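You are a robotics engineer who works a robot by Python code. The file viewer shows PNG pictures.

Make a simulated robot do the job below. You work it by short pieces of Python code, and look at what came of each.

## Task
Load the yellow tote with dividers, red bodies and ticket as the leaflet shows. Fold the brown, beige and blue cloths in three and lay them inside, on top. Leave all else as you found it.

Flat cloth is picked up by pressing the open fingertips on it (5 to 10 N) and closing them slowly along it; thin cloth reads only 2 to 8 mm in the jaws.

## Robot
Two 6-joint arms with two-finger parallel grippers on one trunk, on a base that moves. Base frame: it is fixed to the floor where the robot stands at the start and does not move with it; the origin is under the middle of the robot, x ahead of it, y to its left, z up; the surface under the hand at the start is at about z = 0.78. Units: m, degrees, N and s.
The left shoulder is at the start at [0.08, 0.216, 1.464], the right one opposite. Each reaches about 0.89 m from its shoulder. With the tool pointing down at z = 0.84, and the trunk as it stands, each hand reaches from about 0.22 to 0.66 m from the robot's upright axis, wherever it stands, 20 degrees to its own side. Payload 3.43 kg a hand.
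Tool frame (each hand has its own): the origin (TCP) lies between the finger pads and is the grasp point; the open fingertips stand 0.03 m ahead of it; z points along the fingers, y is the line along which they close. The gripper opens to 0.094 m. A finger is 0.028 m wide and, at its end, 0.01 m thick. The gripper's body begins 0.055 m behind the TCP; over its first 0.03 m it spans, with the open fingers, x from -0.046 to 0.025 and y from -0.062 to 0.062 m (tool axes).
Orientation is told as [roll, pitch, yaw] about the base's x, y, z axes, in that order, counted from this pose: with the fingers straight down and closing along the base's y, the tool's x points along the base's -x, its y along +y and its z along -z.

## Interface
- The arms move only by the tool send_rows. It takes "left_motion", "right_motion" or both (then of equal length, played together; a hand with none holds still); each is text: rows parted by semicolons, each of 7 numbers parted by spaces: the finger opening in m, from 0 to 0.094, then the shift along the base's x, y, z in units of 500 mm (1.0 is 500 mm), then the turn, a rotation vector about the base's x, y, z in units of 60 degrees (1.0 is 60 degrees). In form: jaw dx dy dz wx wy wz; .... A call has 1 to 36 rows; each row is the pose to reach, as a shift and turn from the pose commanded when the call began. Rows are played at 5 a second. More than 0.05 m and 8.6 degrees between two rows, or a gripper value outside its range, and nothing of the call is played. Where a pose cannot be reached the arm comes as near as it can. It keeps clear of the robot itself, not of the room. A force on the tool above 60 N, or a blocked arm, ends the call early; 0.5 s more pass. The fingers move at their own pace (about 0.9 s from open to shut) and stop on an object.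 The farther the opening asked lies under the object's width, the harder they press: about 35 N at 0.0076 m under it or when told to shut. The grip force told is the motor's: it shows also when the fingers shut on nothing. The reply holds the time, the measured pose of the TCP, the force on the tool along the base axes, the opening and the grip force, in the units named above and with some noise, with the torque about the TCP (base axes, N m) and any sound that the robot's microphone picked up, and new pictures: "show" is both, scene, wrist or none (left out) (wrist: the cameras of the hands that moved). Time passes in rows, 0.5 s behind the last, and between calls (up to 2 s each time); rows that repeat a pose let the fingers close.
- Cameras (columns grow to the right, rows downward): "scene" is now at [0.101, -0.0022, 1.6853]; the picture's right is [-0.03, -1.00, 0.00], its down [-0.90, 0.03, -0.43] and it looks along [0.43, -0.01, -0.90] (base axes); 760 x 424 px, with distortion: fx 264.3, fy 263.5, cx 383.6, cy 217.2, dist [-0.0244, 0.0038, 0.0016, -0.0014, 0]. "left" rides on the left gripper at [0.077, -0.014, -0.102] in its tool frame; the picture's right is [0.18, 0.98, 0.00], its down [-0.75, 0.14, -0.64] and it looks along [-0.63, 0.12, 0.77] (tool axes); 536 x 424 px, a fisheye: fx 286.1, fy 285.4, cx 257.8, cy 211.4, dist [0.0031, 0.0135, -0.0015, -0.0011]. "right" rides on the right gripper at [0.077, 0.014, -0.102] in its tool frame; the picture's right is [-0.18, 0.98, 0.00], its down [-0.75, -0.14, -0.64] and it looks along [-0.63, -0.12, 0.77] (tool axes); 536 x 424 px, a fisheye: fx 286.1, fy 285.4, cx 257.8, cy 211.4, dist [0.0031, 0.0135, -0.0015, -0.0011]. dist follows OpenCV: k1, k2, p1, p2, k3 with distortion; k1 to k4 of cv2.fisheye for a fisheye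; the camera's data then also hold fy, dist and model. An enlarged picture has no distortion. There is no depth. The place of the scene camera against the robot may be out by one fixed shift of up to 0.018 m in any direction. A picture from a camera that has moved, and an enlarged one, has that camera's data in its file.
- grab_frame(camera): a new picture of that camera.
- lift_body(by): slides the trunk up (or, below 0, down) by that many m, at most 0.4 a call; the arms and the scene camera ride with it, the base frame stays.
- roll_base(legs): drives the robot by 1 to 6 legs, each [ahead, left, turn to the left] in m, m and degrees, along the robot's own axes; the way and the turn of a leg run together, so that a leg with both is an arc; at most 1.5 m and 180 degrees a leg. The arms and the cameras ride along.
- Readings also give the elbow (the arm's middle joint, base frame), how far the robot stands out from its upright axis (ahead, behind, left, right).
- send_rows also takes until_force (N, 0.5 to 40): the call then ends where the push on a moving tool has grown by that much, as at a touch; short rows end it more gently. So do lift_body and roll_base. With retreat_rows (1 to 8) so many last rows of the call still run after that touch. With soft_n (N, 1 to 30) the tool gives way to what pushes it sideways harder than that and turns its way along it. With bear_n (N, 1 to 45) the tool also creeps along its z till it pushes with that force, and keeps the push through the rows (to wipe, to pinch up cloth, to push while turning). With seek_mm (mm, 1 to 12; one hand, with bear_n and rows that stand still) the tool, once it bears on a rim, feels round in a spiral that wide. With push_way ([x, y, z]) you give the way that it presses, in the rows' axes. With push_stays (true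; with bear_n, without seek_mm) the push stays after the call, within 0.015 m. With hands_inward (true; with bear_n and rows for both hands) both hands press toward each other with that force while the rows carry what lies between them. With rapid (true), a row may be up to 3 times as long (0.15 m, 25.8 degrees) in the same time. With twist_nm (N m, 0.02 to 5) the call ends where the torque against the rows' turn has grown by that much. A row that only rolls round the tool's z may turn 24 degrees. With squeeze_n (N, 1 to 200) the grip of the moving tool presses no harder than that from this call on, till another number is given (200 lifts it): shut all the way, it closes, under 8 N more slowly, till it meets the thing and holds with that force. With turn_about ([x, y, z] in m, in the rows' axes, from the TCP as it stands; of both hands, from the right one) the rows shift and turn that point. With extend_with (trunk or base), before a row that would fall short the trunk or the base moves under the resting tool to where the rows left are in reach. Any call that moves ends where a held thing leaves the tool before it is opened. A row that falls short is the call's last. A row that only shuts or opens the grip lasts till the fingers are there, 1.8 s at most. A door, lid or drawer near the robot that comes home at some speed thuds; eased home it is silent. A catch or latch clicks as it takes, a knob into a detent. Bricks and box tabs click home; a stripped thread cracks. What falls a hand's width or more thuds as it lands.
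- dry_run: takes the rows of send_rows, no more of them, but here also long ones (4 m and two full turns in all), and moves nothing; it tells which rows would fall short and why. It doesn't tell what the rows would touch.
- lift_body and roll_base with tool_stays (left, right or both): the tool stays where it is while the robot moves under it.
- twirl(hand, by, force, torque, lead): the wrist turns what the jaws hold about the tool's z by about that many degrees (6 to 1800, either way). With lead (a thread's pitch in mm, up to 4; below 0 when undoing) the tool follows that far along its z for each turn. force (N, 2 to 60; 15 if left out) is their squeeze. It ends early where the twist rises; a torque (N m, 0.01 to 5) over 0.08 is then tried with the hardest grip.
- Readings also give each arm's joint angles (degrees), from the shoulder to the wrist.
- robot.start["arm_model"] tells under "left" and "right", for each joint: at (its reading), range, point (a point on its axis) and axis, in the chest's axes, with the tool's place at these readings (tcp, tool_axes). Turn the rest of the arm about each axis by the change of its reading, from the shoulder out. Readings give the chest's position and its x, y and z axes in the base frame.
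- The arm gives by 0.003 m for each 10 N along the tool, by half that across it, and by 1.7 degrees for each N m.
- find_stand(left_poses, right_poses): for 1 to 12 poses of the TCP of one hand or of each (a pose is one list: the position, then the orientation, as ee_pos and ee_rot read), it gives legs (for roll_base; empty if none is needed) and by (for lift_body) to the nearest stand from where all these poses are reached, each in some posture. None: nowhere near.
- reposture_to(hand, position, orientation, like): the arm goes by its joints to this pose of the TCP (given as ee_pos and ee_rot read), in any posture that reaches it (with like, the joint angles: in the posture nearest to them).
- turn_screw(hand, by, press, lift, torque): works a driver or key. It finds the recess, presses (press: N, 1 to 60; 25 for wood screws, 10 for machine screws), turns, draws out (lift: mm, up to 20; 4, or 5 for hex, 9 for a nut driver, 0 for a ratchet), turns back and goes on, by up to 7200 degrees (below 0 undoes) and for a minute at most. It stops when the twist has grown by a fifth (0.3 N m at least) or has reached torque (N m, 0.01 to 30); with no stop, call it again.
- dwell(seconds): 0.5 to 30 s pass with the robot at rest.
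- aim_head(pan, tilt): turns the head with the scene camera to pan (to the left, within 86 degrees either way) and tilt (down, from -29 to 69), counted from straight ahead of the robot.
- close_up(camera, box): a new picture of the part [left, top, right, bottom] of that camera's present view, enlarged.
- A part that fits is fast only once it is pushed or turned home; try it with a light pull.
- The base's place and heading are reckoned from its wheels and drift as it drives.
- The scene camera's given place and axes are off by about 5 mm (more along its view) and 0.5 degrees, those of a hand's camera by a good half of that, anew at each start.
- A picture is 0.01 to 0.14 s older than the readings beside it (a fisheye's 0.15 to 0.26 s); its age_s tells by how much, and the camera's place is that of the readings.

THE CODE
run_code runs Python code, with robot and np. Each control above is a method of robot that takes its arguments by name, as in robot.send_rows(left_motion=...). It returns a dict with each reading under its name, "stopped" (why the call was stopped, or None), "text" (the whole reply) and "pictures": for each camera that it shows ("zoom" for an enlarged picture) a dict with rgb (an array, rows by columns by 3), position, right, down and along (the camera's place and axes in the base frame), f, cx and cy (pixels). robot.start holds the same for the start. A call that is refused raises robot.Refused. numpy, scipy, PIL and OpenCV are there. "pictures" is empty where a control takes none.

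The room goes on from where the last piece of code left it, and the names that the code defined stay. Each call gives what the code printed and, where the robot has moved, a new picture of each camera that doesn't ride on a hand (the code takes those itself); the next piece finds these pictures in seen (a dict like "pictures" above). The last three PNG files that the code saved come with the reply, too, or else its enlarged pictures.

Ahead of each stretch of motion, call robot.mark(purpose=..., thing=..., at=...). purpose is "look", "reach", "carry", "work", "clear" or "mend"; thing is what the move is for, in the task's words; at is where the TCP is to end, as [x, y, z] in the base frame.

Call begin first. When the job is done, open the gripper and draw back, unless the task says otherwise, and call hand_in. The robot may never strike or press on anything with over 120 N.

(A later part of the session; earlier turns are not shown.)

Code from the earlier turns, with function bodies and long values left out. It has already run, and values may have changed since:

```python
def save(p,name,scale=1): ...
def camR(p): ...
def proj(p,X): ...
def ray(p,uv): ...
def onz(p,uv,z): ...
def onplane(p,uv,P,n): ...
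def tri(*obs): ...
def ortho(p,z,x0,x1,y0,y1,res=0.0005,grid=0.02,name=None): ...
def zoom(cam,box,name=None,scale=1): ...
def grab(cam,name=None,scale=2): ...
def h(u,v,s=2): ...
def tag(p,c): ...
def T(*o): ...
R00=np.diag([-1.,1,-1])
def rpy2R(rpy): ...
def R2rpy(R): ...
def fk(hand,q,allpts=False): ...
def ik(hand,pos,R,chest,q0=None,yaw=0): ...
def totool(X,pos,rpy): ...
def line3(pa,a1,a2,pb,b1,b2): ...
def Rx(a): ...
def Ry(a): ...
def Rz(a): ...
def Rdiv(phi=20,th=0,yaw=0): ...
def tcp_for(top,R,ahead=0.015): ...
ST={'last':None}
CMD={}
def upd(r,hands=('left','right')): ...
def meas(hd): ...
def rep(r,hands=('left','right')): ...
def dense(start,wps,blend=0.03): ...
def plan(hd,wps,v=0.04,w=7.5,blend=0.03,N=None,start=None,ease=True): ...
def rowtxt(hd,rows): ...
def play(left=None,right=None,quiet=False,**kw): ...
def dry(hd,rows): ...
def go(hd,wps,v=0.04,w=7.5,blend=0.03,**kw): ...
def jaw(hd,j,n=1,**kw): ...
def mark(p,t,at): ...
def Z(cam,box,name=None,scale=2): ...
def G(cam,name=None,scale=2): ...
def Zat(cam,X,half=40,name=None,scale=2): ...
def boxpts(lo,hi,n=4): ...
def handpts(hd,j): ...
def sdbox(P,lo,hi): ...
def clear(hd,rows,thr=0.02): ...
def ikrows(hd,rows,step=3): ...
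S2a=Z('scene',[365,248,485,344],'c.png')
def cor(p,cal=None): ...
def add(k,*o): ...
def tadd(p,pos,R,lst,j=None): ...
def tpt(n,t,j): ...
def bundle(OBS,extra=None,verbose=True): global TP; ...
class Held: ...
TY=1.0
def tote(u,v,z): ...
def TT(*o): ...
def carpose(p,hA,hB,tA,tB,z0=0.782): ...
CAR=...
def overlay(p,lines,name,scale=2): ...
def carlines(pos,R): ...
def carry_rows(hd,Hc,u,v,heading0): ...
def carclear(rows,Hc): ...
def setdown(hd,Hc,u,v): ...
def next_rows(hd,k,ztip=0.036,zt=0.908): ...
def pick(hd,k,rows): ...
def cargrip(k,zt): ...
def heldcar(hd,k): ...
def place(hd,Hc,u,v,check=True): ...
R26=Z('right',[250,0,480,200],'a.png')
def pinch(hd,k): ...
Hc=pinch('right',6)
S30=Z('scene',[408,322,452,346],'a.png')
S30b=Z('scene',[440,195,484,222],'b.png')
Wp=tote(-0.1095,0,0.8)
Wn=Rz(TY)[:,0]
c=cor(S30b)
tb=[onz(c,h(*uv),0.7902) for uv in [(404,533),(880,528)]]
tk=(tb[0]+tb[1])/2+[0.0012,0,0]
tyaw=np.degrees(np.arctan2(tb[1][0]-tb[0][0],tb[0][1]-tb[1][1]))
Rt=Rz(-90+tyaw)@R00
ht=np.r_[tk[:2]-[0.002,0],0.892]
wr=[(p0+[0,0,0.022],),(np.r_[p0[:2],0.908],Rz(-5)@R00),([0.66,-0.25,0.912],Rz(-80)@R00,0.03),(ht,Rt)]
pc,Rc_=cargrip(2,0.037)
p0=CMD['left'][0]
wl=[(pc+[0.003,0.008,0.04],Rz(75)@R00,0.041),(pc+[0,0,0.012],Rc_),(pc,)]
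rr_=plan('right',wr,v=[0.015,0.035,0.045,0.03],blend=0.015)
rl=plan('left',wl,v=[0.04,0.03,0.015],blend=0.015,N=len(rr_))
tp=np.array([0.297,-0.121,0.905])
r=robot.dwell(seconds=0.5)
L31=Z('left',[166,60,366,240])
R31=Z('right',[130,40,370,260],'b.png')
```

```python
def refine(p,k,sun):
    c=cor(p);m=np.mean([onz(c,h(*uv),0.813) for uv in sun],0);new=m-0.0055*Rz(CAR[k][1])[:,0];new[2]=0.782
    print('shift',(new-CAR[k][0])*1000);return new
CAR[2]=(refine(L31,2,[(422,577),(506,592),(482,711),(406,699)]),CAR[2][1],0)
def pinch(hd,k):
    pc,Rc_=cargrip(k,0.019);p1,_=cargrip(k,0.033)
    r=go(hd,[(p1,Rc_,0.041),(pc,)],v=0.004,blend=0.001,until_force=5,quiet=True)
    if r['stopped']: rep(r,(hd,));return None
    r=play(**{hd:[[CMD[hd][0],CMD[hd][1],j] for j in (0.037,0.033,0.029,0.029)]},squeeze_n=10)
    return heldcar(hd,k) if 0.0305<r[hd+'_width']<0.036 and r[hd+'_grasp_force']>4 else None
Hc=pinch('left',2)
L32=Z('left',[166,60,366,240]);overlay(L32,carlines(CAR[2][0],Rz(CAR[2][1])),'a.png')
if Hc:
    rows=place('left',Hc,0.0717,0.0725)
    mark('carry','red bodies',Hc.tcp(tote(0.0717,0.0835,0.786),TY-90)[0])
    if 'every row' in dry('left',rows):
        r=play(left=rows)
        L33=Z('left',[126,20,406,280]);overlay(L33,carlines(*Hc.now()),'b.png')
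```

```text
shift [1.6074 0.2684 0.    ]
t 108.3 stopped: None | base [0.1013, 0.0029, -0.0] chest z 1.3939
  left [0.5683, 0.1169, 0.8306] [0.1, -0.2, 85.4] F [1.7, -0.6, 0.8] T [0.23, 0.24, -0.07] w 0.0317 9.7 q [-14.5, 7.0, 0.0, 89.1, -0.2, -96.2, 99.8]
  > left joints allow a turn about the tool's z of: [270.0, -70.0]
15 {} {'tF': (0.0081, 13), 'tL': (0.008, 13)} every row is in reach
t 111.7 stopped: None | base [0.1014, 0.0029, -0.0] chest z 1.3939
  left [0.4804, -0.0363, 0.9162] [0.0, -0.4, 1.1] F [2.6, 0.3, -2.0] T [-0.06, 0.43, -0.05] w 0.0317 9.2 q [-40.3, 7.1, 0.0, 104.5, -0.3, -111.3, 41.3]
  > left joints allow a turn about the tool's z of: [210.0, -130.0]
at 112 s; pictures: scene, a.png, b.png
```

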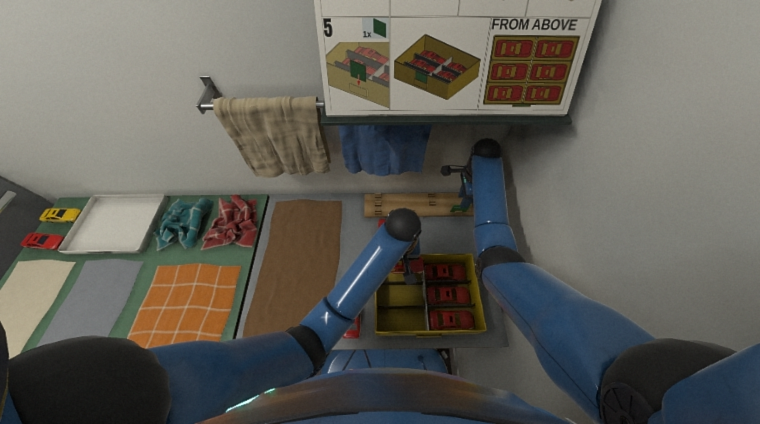

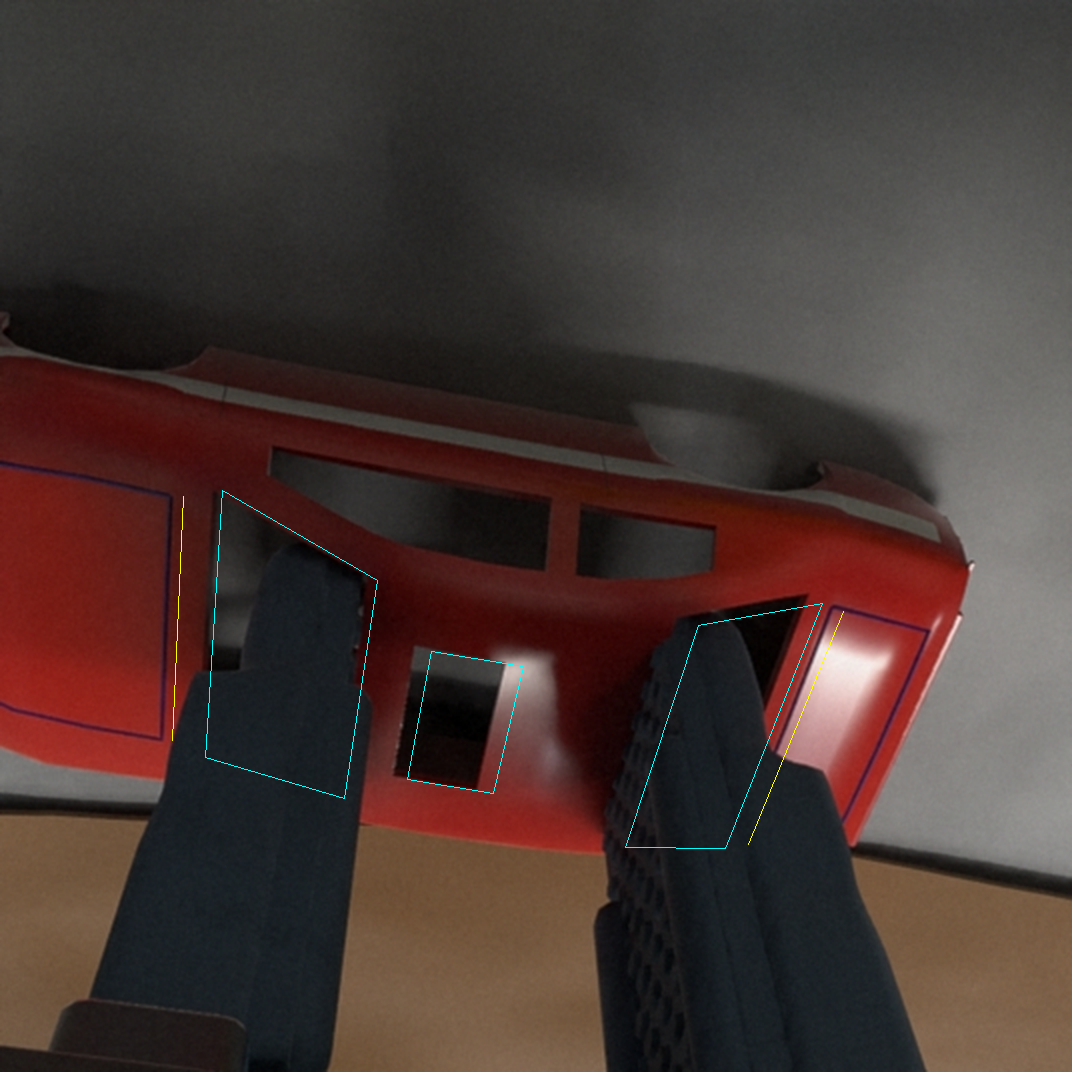

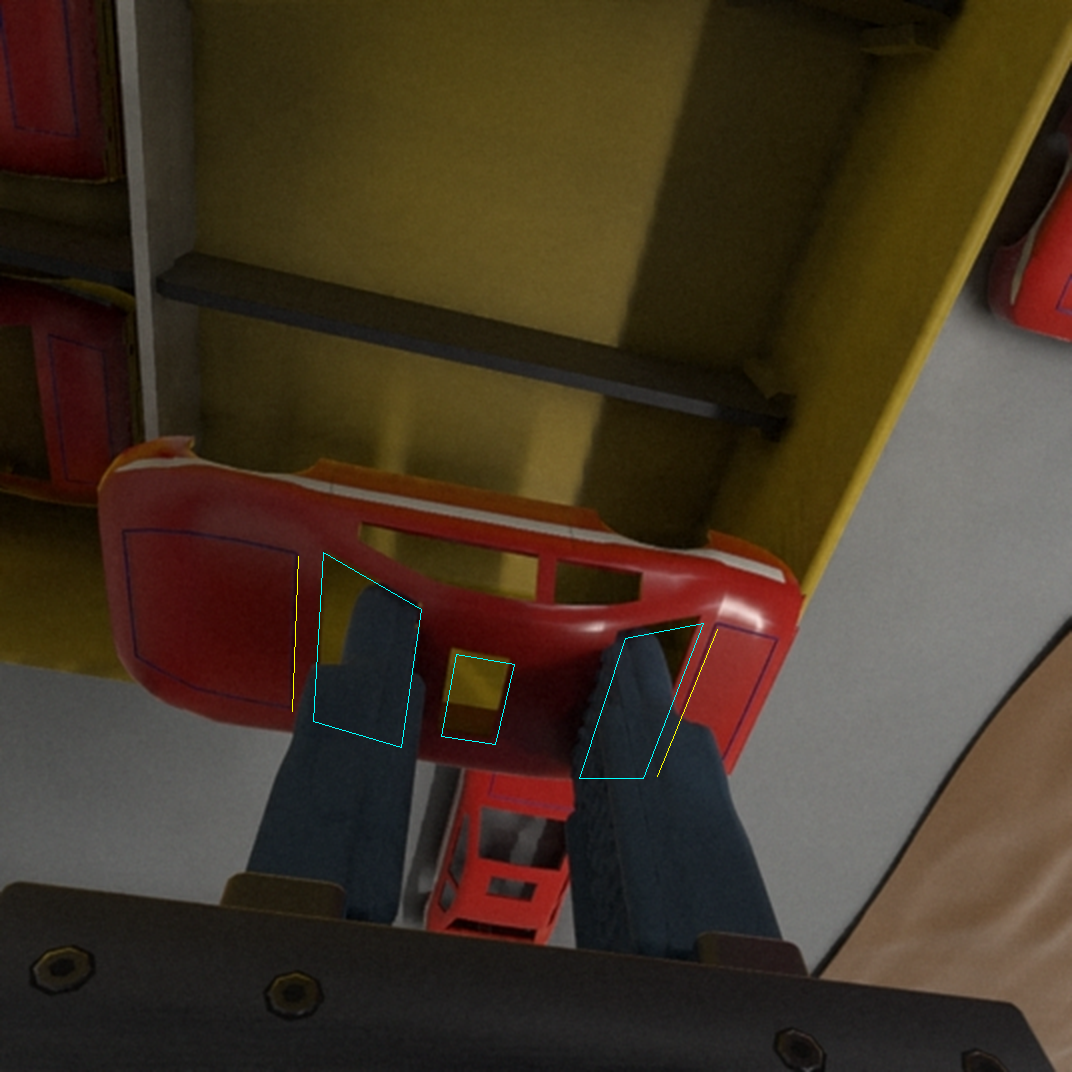

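```python
r=setdown('left',Hc,0.0717,0.0725)
mark('clear','red bodies',CMD['left'][0]+[0,0,0.07])
r=jaw('left',0.039,quiet=True)
rows=next_rows('left',3,0.037);print(len(rows),clear('left',rows),dry('left',rows))
mark('reach','red bodies',cargrip(3,0.019)[0])
r=play(left=rows)
r=robot.dwell(seconds=0.5);ST['last']=r
L34=Z('left',[166,60,366,240]);overlay(L34,carlines(CAR[3][0],Rz(CAR[3][1])),'b.png')
```

```text
t 114.2 stopped: None | base [0.1014, 0.0029, -0.0] chest z 1.394
  left [0.4811, -0.0361, 0.8346] [0.0, -0.4, 1.3] F [3.3, -0.1, -0.1] T [-0.03, 0.31, -0.05] w 0.0317 10.4 q [-40.2, 5.5, 0.0, 91.7, -0.2, -96.9, 41.4]
  > left joints allow a turn about the tool's z of: [210.0, -130.0]
bottom [ 0.4812 -0.0346  0.786 ]
17 {('fing', 'tF'): (0.0169, 2)} every row is in reach
t 119.0 stopped: None | base [0.1013, 0.0029, -0.0] chest z 1.3939
  left [0.6204, -0.0, 0.8479] [0.0, -0.1, -90.9] F [2.0, -0.1, 0.4] T [0.12, 0.27, -0.1] w 0.0418 0.1 q [-26.2, 22.1, 0.0, 71.1, 0.1, -93.2, -64.7]
  > left joints allow a turn about the tool's z of: [100.0, -230.0]
at 119 s; pictures: scene, b.png
```

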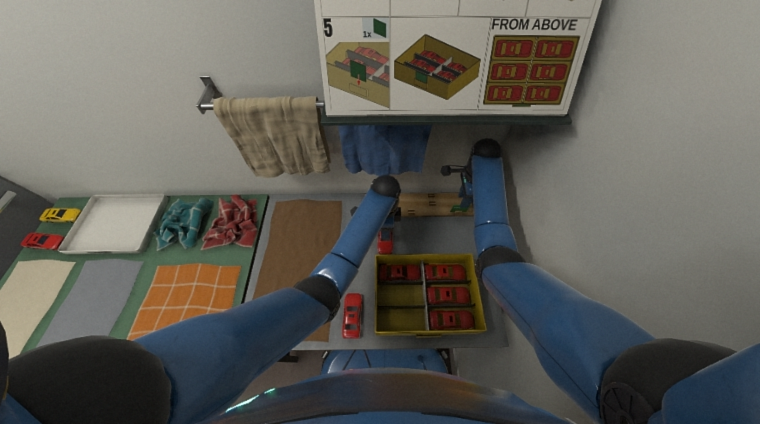

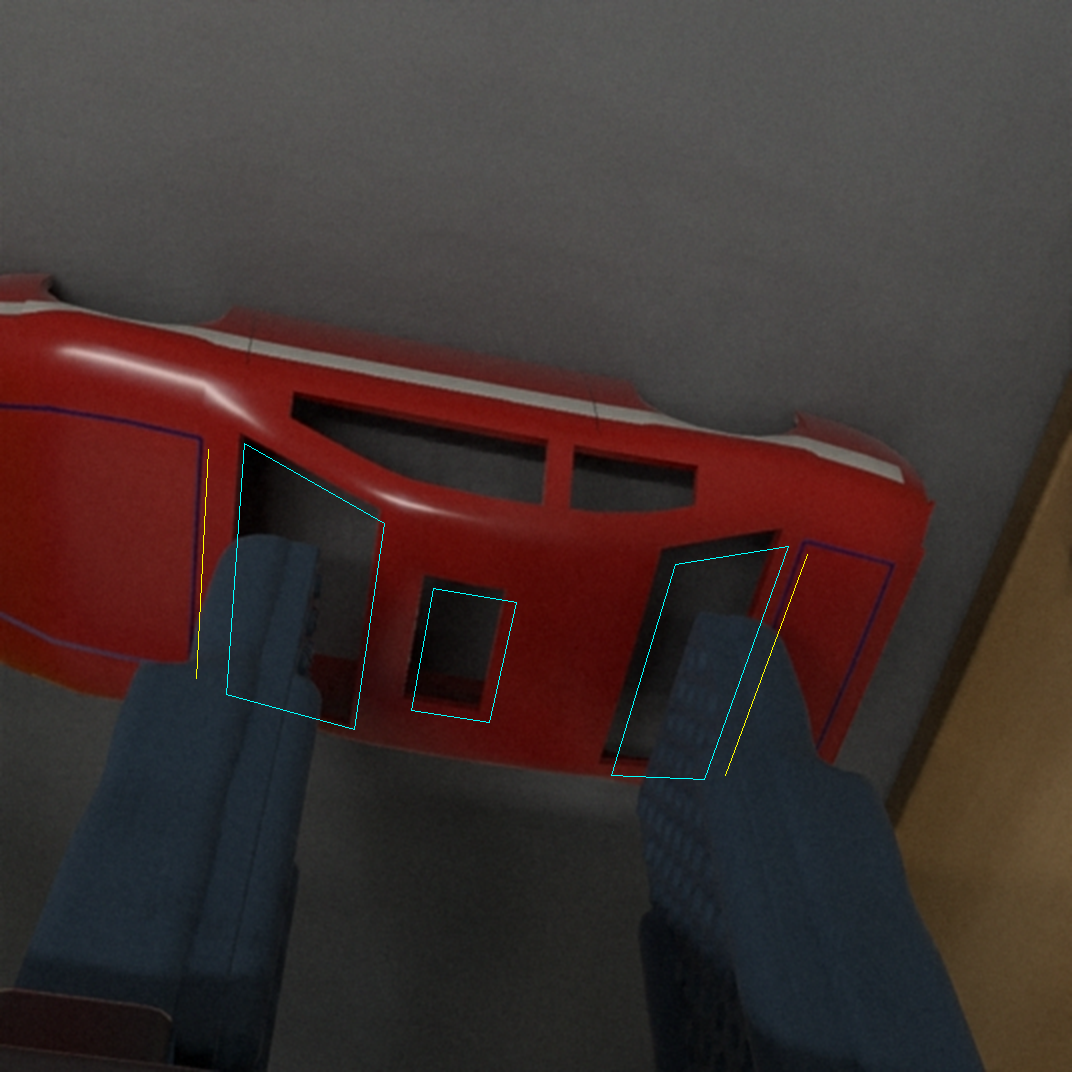

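```python
Hc=pinch('left',3)
L35=Z('left',[166,60,366,240],'a.png')
if Hc:
    rows=place('left',Hc,0,0.0725)
    mark('carry','red bodies',Hc.tcp(tote(0,0.0835,0.786),TY-90)[0])
    if 'every row' in dry('left',rows):
        r=play(left=rows)
        L36=Z('left',[126,20,406,280]);overlay(L36,carlines(*Hc.now()),'b.png')
```

```text
t 122.5 stopped: None | base [0.1014, 0.0029, -0.0] chest z 1.394
  left [0.6207, -0.0001, 0.8309] [0.0, -0.1, -90.8] F [1.7, 0.4, -0.5] T [-0.01, 0.11, -0.01] w 0.0317 6.7 q [-26.2, 22.4, 0.0, 67.6, 0.1, -90.0, -64.6]
  > left joints allow a turn about the tool's z of: [100.0, -230.0]
16 {} {'tF': (0.0084, 10), 'tL': (0.0082, 13)} every row is in reach
t 126.3 stopped: None | base [0.1014, 0.0029, -0.0] chest z 1.3939
  left [0.4094, -0.0371, 0.916] [-0.1, 0.1, 1.0] F [2.7, -1.4, -0.1] T [0.28, 0.26, -0.06] w 0.0317 7.0 q [-47.9, -0.5, 0.0, 113.4, 0.2, -112.9, 48.9]
  > left joints allow a turn about the tool's z of: [220.0, -120.0]
at 126 s; pictures: scene, a.png, b.png
```

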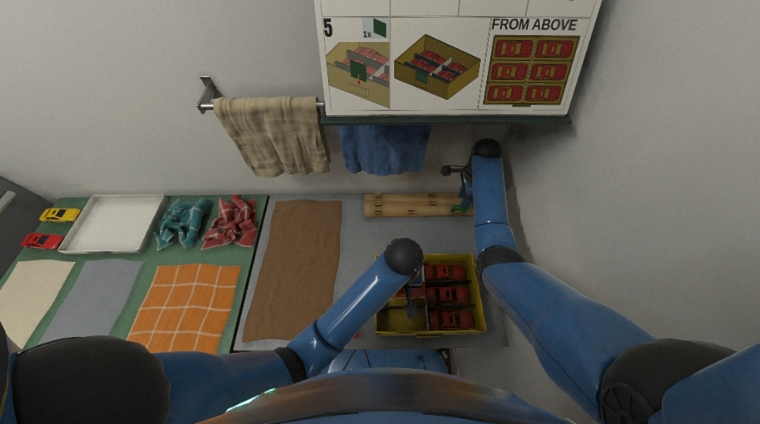

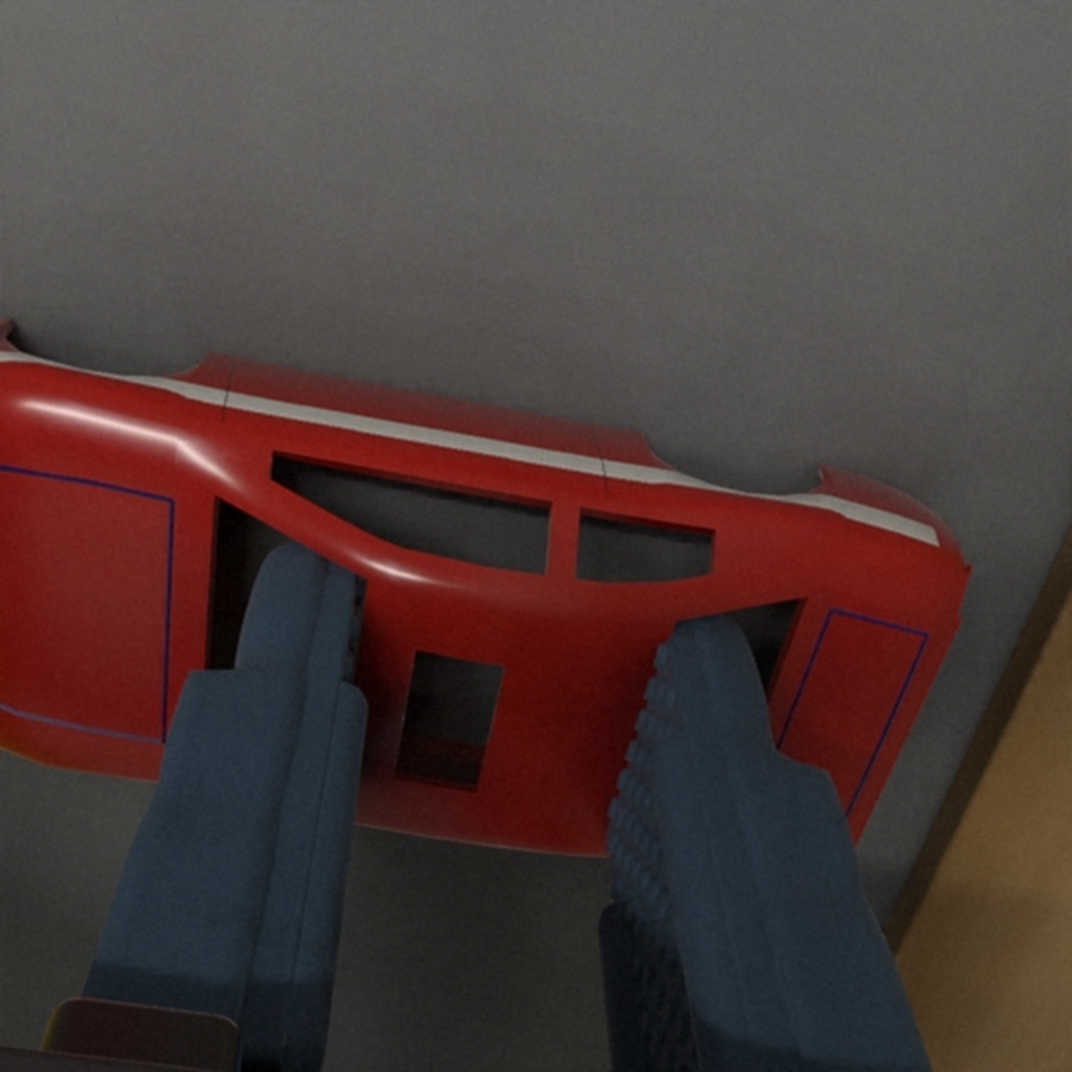

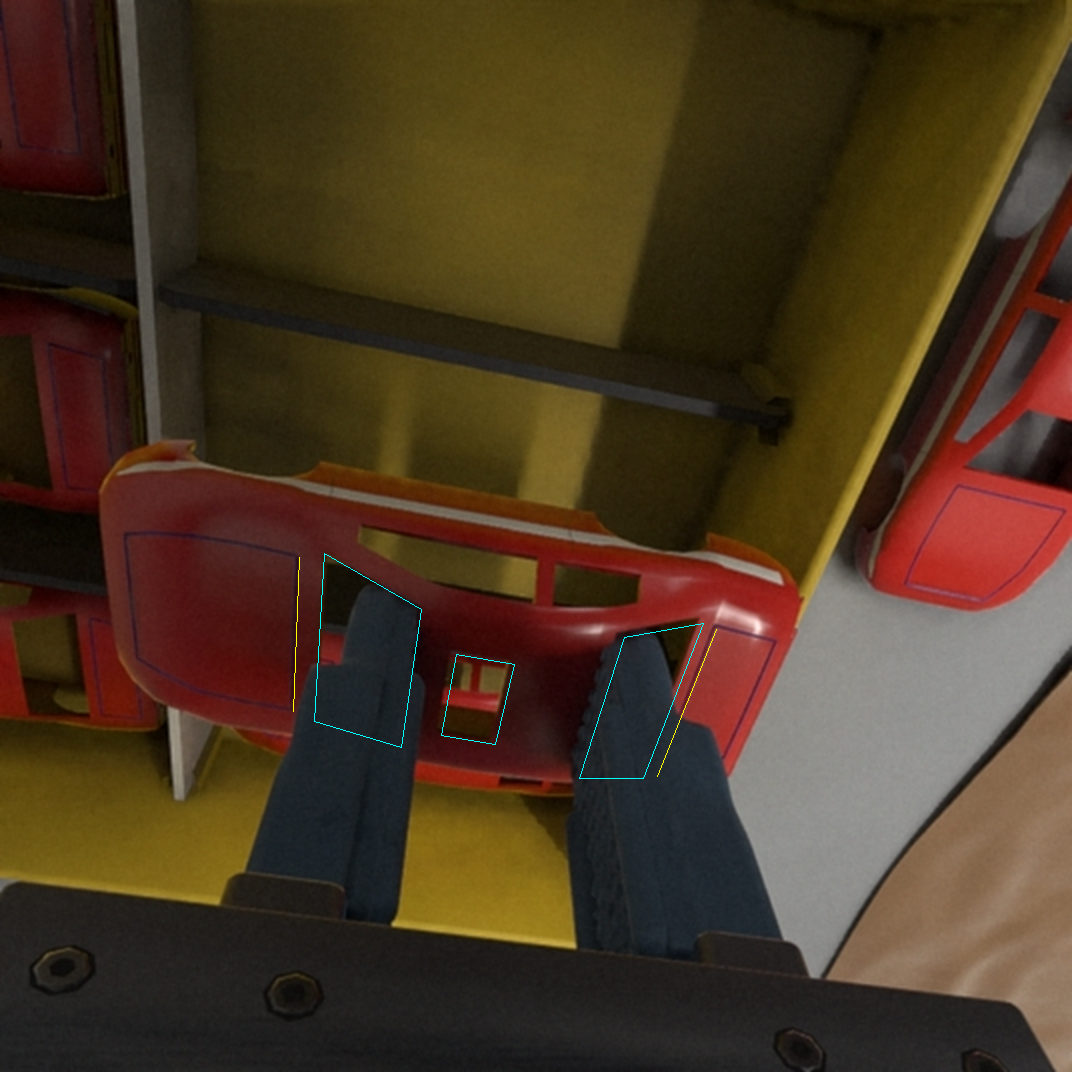

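```python
SBr=Z('scene',[230,190,360,350])
r=setdown('left',Hc,0,0.0725)
mark('clear','red bodies',CMD['left'][0]+[0,0,0.07])
r=jaw('left',0.039,quiet=True)
rows=next_rows('left',1,0.037);print(len(rows),clear('left',rows),dry('left',rows))
mark('reach','red bodies',cargrip(1,0.019)[0])
r=play(left=rows)
r=robot.dwell(seconds=0.5);ST['last']=r
L37=Z('left',[166,60,366,240]);overlay(L37,carlines(CAR[1][0],Rz(CAR[1][1])),'b.png')
ortho(cor(SBr),0.784,0.24,0.82,0.12,0.48,res=0.0006,grid=0.02,name='a.png');
```

```text
t 129.4 stopped: stopped in row 4 (left hand): the force on the tool changed by as much as was asked; the commanded pose now lies on the row's line, as far along as the tool got | base [0.1013, 0.0029, -0.0] chest z 1.3939
  left [0.4099, -0.0372, 0.8352] [-0.1, 0.2, 0.9] F [2.0, 0.8, -0.8] T [-0.15, 0.2, -0.05] w 0.0317 7.3 q [-47.8, -2.4, 0.0, 100.8, 0.2, -98.4, 48.7]
  > left joints allow a turn about the tool's z of: [220.0, -120.0]
  > stopped in row 4 (left hand): the force on the tool changed by as much as was asked; the commanded pose now lies on the row's line, as far along as the tool got
bottom [ 0.4096 -0.0357  0.7863]
16 {('fing', 'tL'): (0.0179, 5)} every row is in reach
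t 133.5 stopped: None | base [0.1014, 0.0029, -0.0] chest z 1.3939
  left [0.3434, 0.0982, 0.8484] [0.3, -0.2, 89.5] F [1.9, 0.9, 2.3] T [-0.01, 0.27, -0.06] w 0.0418 0.0 q [-36.0, -24.7, 0.0, 122.1, 0.0, -97.8, 125.5]
  > left joints allow a turn about the tool's z of: [290.0, -40.0]
at 134 s; pictures: scene, b.png, a.png
```

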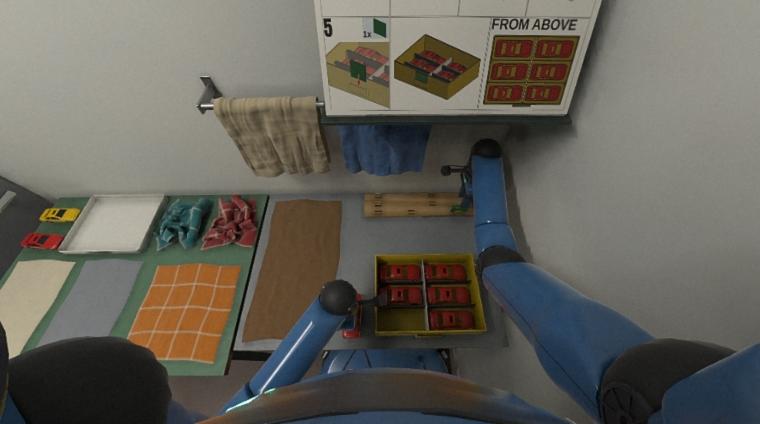

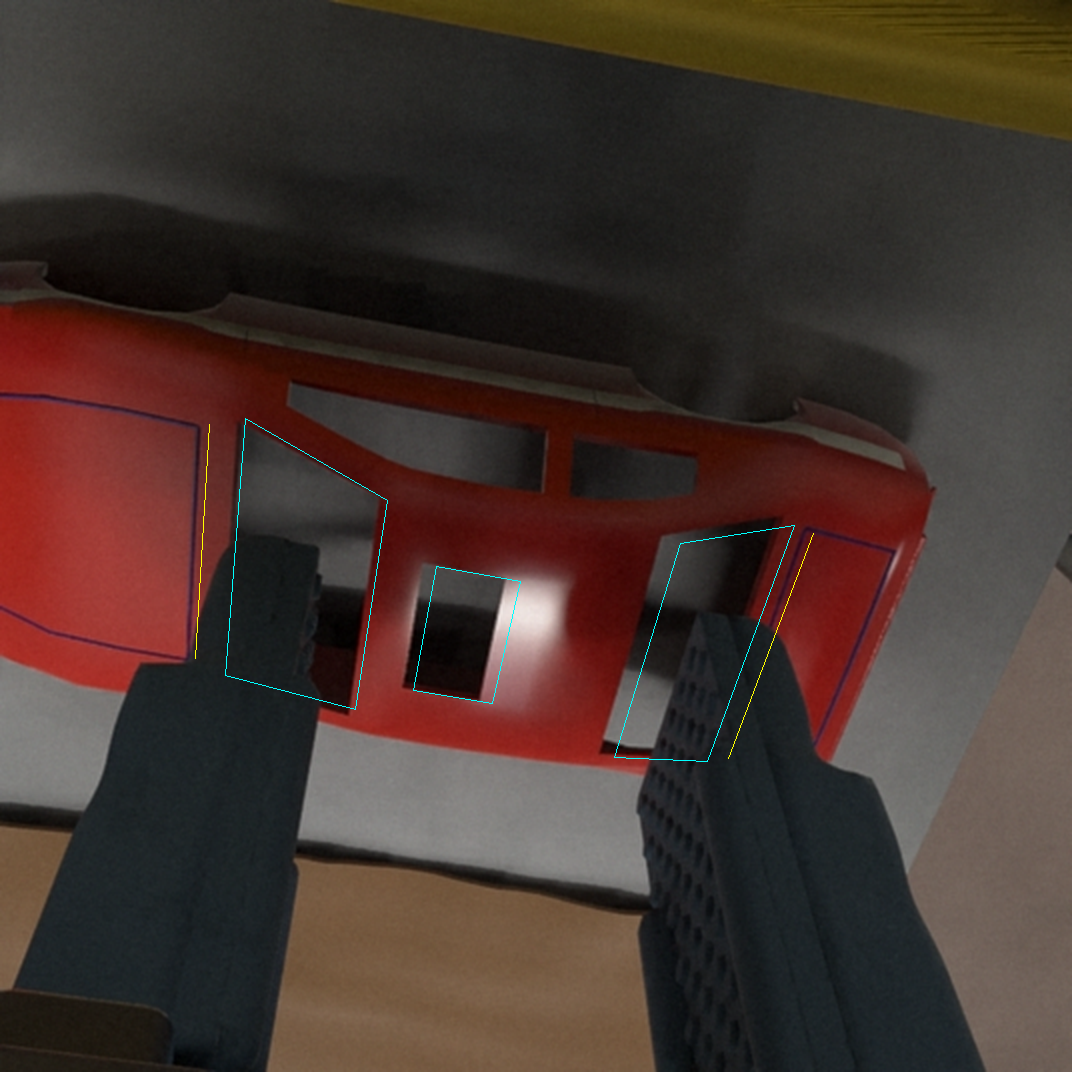

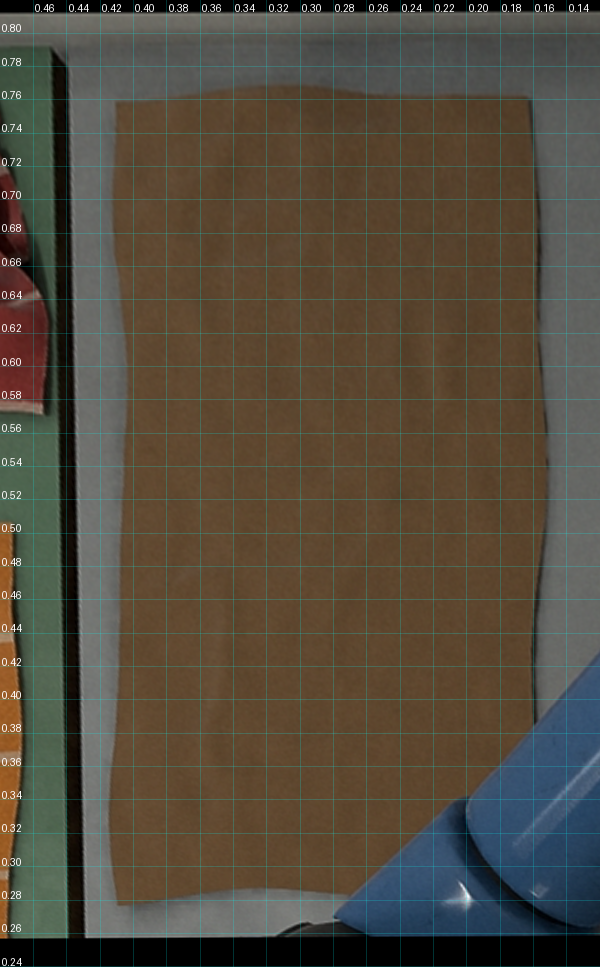

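```python
CAR[1]=(CAR[1][0]+[0,-0.001,0],CAR[1][1],0)
Hc=pinch('left',1)
L38=Z('left',[166,60,366,240],'a.png')
if Hc:
    rows=place('left',Hc,-0.0717,0.0725)
    mark('carry','red bodies',Hc.tcp(tote(-0.0717,0.0835,0.786),TY-90)[0])
    if 'every row' in dry('left',rows):
        r=play(left=rows)
        L39=Z('left',[126,20,406,280]);overlay(L39,carlines(*Hc.now()),'b.png')
```

```text
t 137.0 stopped: None | base [0.1014, 0.0029, -0.0] chest z 1.3939
  left [0.343, 0.0966, 0.8305] [0.3, -0.2, 89.5] F [1.3, 1.1, 1.7] T [-0.23, 0.02, 0.01] w 0.0317 6.7 q [-36.4, -24.5, 0.0, 118.8, 0.0, -94.6, 125.9]
  > left joints allow a turn about the tool's z of: [290.0, -40.0]
15 {} {'tL': (0.0081, 12), 'tN': (0.0081, 12)} every row is in reach
t 140.5 stopped: None | base [0.1013, 0.0029, -0.0] chest z 1.3939
  left [0.3366, -0.038, 0.9165] [0.3, -0.4, 1.3] F [2.0, 0.2, 0.1] T [-0.05, 0.28, -0.13] w 0.0317 6.9 q [-58.9, -7.1, 0.0, 120.4, -0.5, -113.4, 59.9]
  > left joints allow a turn about the tool's z of: [230.0, -110.0]
at 140 s; pictures: scene, a.png, b.png
```

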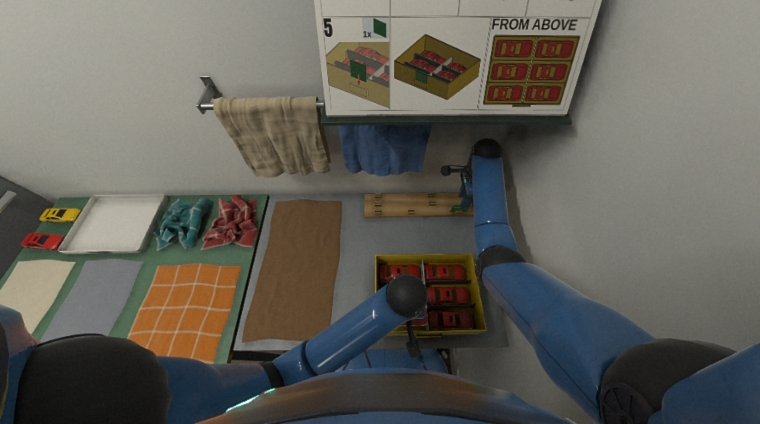

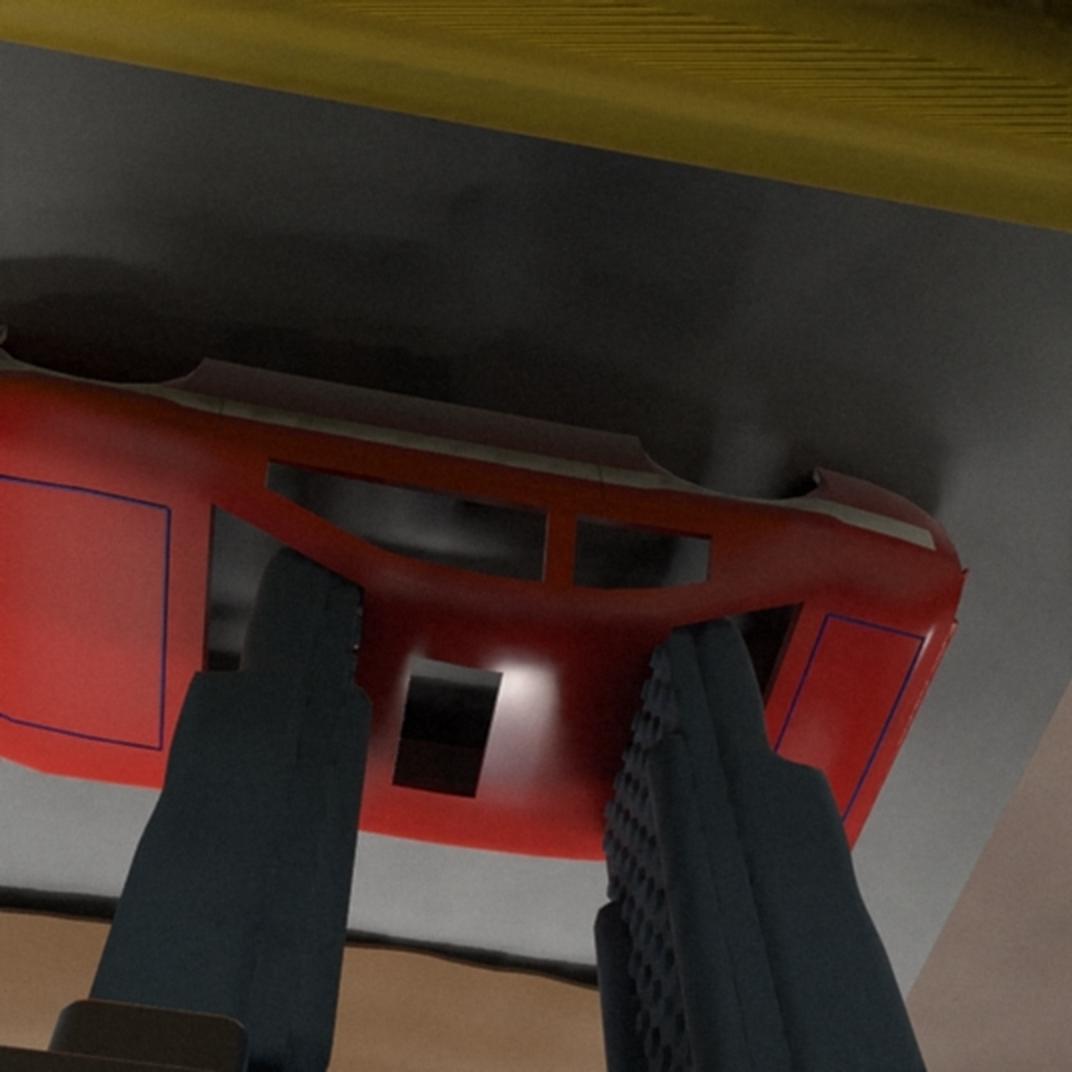

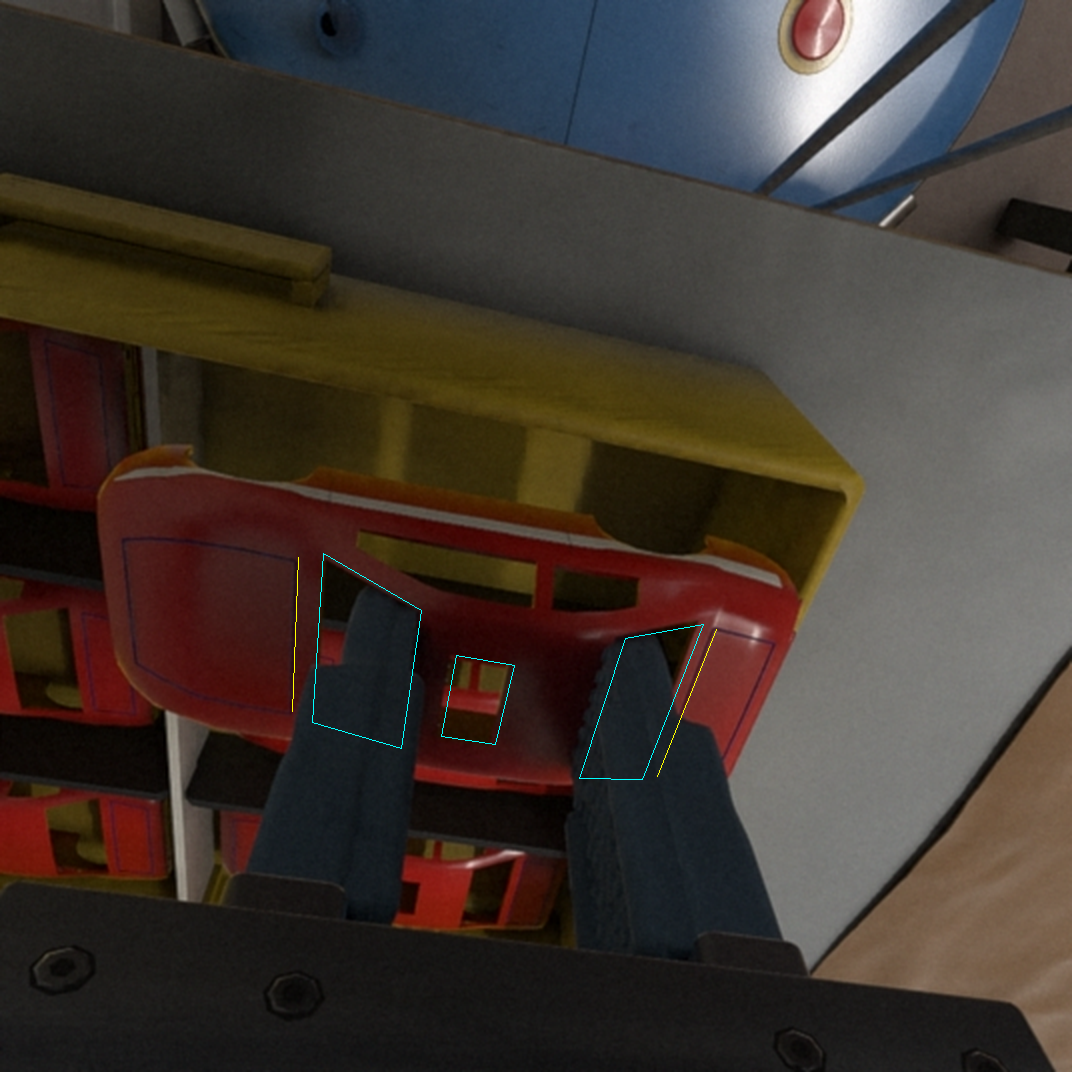

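```python
r=setdown('left',Hc,-0.0717,0.0725)
mark('clear','red bodies',[0.38,0.30,0.915])
r=jaw('left',0.039,quiet=True)
p0=CMD['left'][0]
rows=plan('left',[(p0+[0,0,0.022],),(np.r_[p0[:2],0.912],),([0.38,0.30,0.915],R00)],v=[0.015,0.035,0.045],blend=0.015);print(clear('left',rows))
r=play(left=rows)
S40=Z('scene',[360,245,495,344],'a.png')
c=cor(R31);print([onz(c,h(*uv),0.8458) for uv in [(515,438),(589,757)]],onz(c,h(560,328),0.7902))
for n,o in dict(TL=[(S30b,503,326),(R31,515,438)],TR=[(S30b,1012,320),(R31,589,757)],BL=[(S30b,402,526),(R31,560,328)]).items(): print(n,*TT(*o))
```

```text
t 143.6 stopped: None | base [0.1013, 0.0029, -0.0] chest z 1.394
  left [0.3369, -0.0381, 0.8344] [0.2, -0.4, 1.4] F [1.3, -1.5, 1.2] T [0.16, 0.23, 0.02] w 0.0317 6.9 q [-58.8, -9.2, 0.0, 107.5, -0.4, -98.3, 60.0]
  > left joints allow a turn about the tool's z of: [230.0, -110.0]
bottom [ 0.337  -0.0366  0.7859]
{('fing', 'tN'): (0.0168, 0)}
t 147.3 stopped: None | base [0.1014, 0.0029, -0.0] chest z 1.3939
  left [0.3787, 0.3006, 0.9152] [-0.1, -0.4, 0.4] F [1.0, -0.2, -0.9] T [-0.08, 0.16, 0.05] w 0.0387 0.0 q [23.3, -21.2, 0.0, 131.9, 0.2, -110.3, -22.9]
  > left joints allow a turn about the tool's z of: [150.0, -190.0]
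[array([ 0.7046, -0.2329,  0.8458]), array([ 0.7059, -0.2909,  0.8458])] [ 0.7103 -0.2339  0.7902]
TL [ 0.7046 -0.2328  0.8455] [0.0003, 0.0003]
TR [ 0.7058 -0.2921  0.8446] [0.0003, 0.0003]
BL [ 0.7103 -0.2336  0.7902] [0.0003, 0.0003]
at 147 s; pictures: scene, a.png
```

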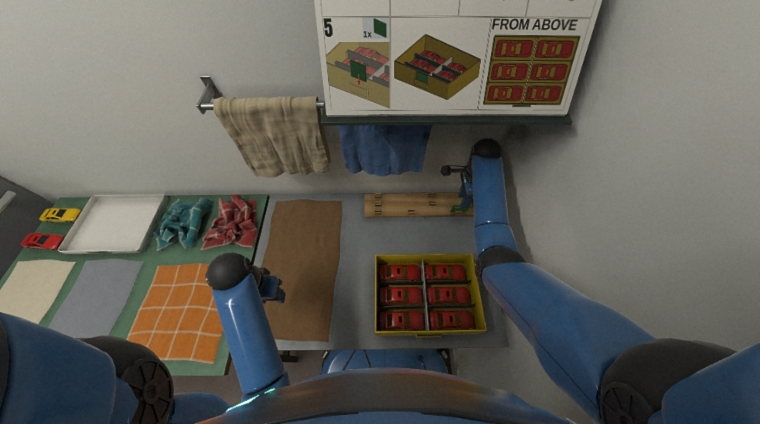

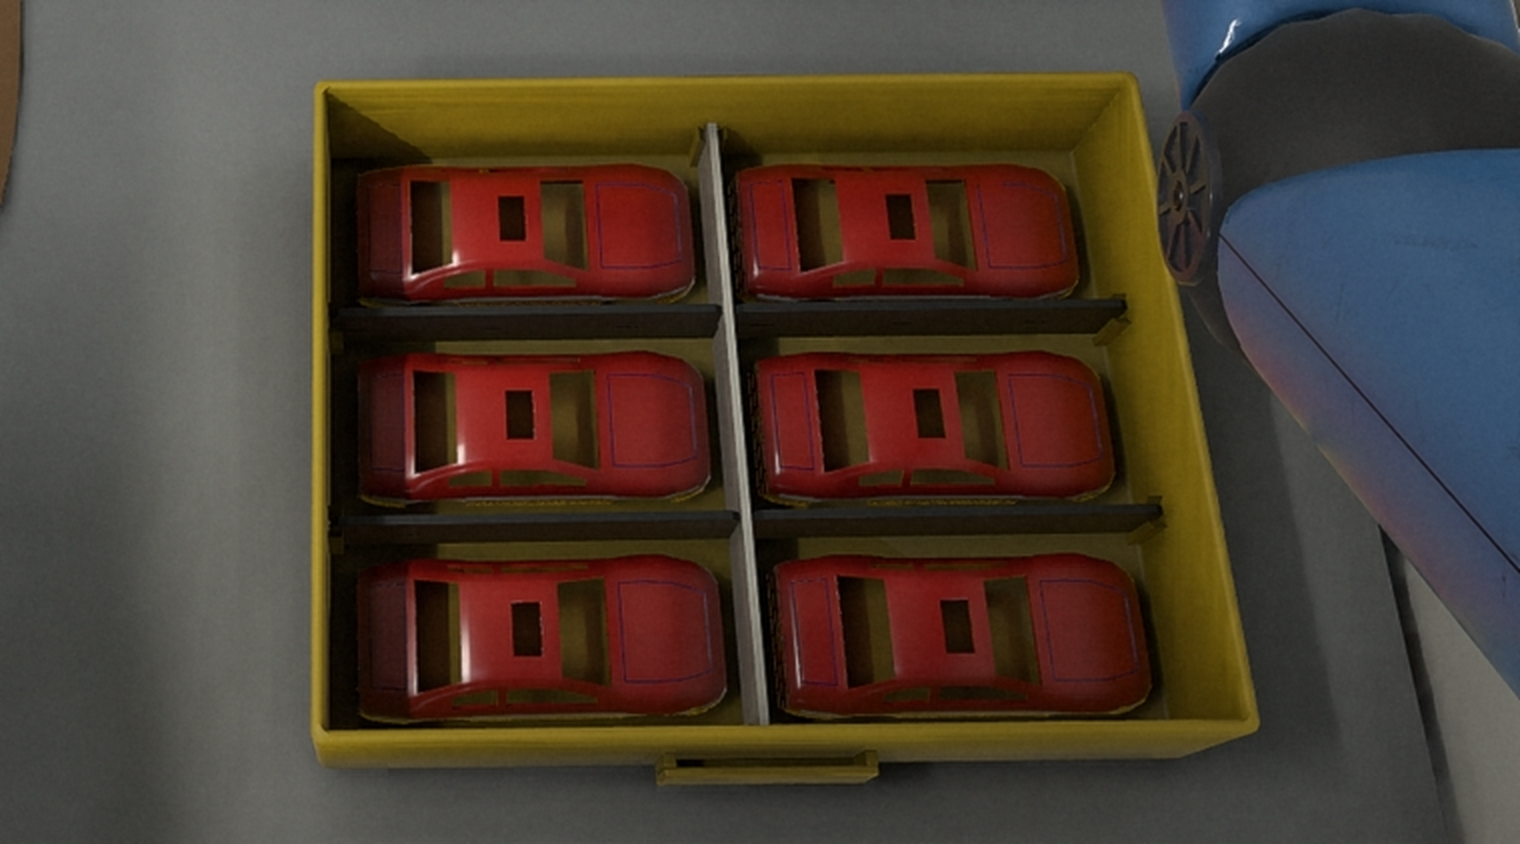

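```python
c=cor(S30);q=[onz(c,h(*uv),0.8195) for uv in [(400,411),(400,465),(1060,403),(1060,458)]];print(np.array(q))
slot=np.mean(q,0);print(slot)
gt=np.array([0.7096,-0.2626,0.8667])
mark('reach','ticket',gt)
r=go('right',[(gt,Rt,0.026)],v=0.012,quiet=True)
r=play(right=[[gt,Rt,j] for j in (0.018,0.01,0.0)],squeeze_n=20)
R41=Z('right',[130,40,370,260],'a.png')
```

```text
[[ 0.2999 -0.0901  0.8195]
 [ 0.2953 -0.0898  0.8195]
 [ 0.3009 -0.1522  0.8195]
 [ 0.2962 -0.1517  0.8195]]
[ 0.2981 -0.1209  0.8195]
t 150.9 stopped: None | base [0.1014, 0.0029, -0.0] chest z 1.394
  right [0.7093, -0.2622, 0.8671] [-0.2, 0.1, -89.3] F [0.2, -1.5, 0.6] T [0.16, 0.06, 0.01] w 0.0029 21.0 q [5.2, 29.9, 0.0, 62.1, 0.1, -92.2, 84.2]
  > right joints allow a turn about the tool's z of: [80.0, -250.0]
at 151 s; pictures: scene, a.png
```

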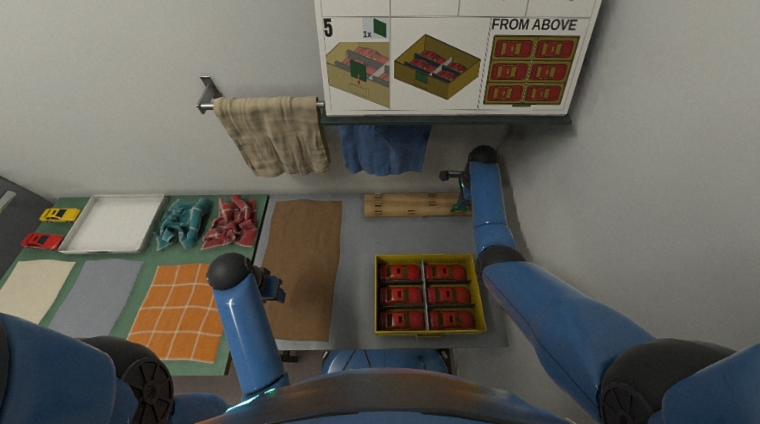

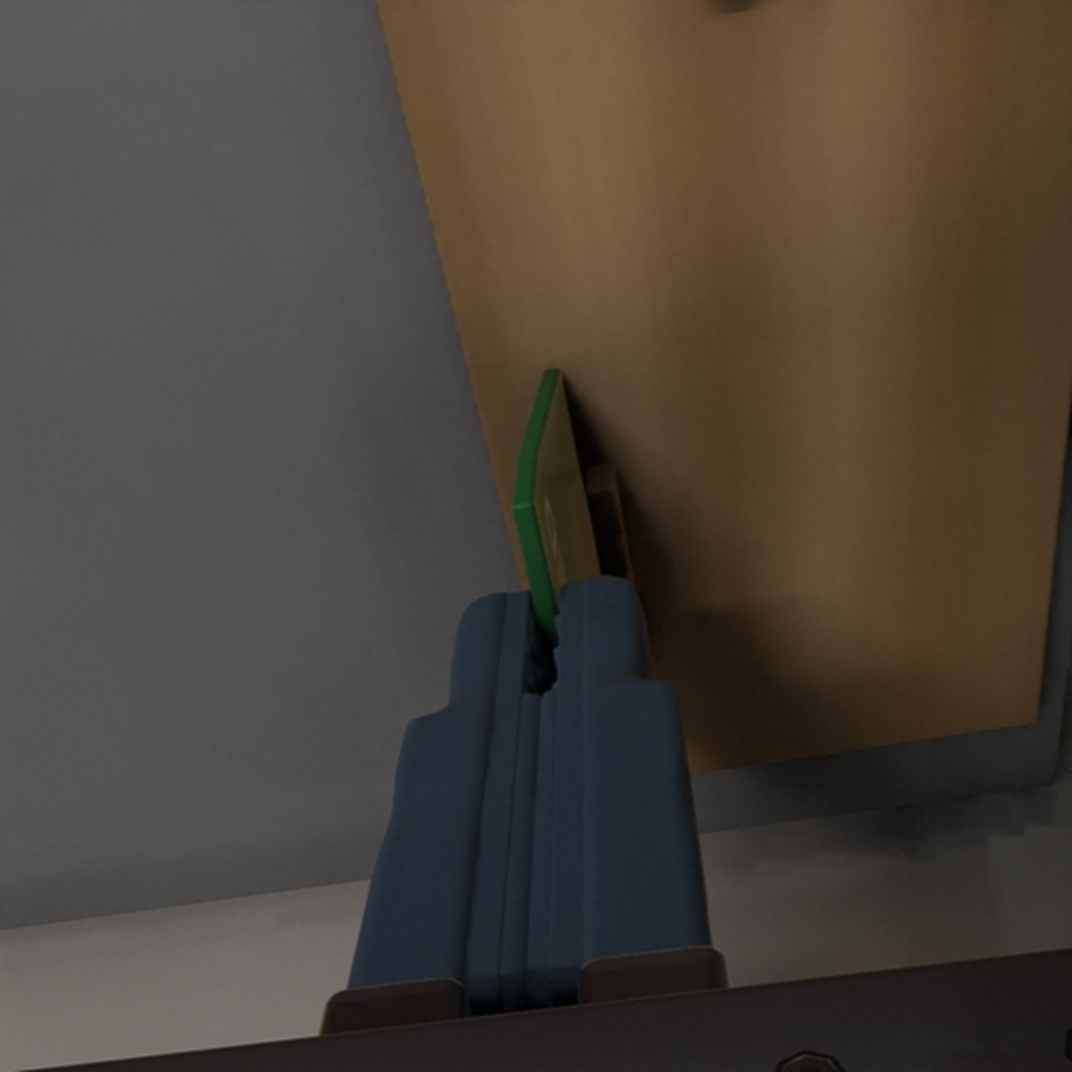

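```python
p,R=meas('right')
Ht=Held('right',[p[0],-0.2627,0.7902],0.88)
p0=CMD['right'][0]
ph,Rh=Ht.tcp(np.r_[slot[:2]-[0.0003,0],0.826],TY)
def trows(tl,start=None):
    return plan('right',[(p0+[0,0,0.025],),([0.62,-0.235,0.942],Ry(-tl)@Rh),([0.42,-0.17,0.944],Ry(-tl)@Rh),([0.305,-0.123,0.944],Rh),(ph+[-0.004,0,0.034],),(ph,)],v=[0.012,0.04,0.045,0.04,0.02,0.015],blend=0.012)
for tl in (0,10):
    rows=trows(tl);print(len(rows),ikrows('right',rows,2),dry('right',rows))
```

```text
17 ([np.float64(0.0), np.float64(0.0), np.float64(0.0), np.float64(7.5), np.float64(9.9), np.float64(3.9), np.float64(0.0), np.float64(0.0), np.float64(0.0), np.float64(0.0)], array([ -39.,  -33.,    0.,  136.,    0., -104.,  128.])) right hand would fall short: row 7, 8, 9, 10, 11, 12, 13 (row 7: joint 5 at its end (1 is at the shoulder); short by 0.045 m and 0.0 degrees; another posture of the arm reaches the last pose; with extend_with the robot looks for a place from which the rows are in reach)
17 ([np.float64(0.0), np.float64(0.0), np.float64(0.0), np.float64(0.0), np.float64(0.0), np.float64(0.0), np.float64(0.0), np.float64(0.0), np.float64(0.0), np.float64(0.0)], array([ -39.,  -33.,    0.,  136.,    0., -104.,  128.])) every row is in reach
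at 151 s; pictures: scene
```

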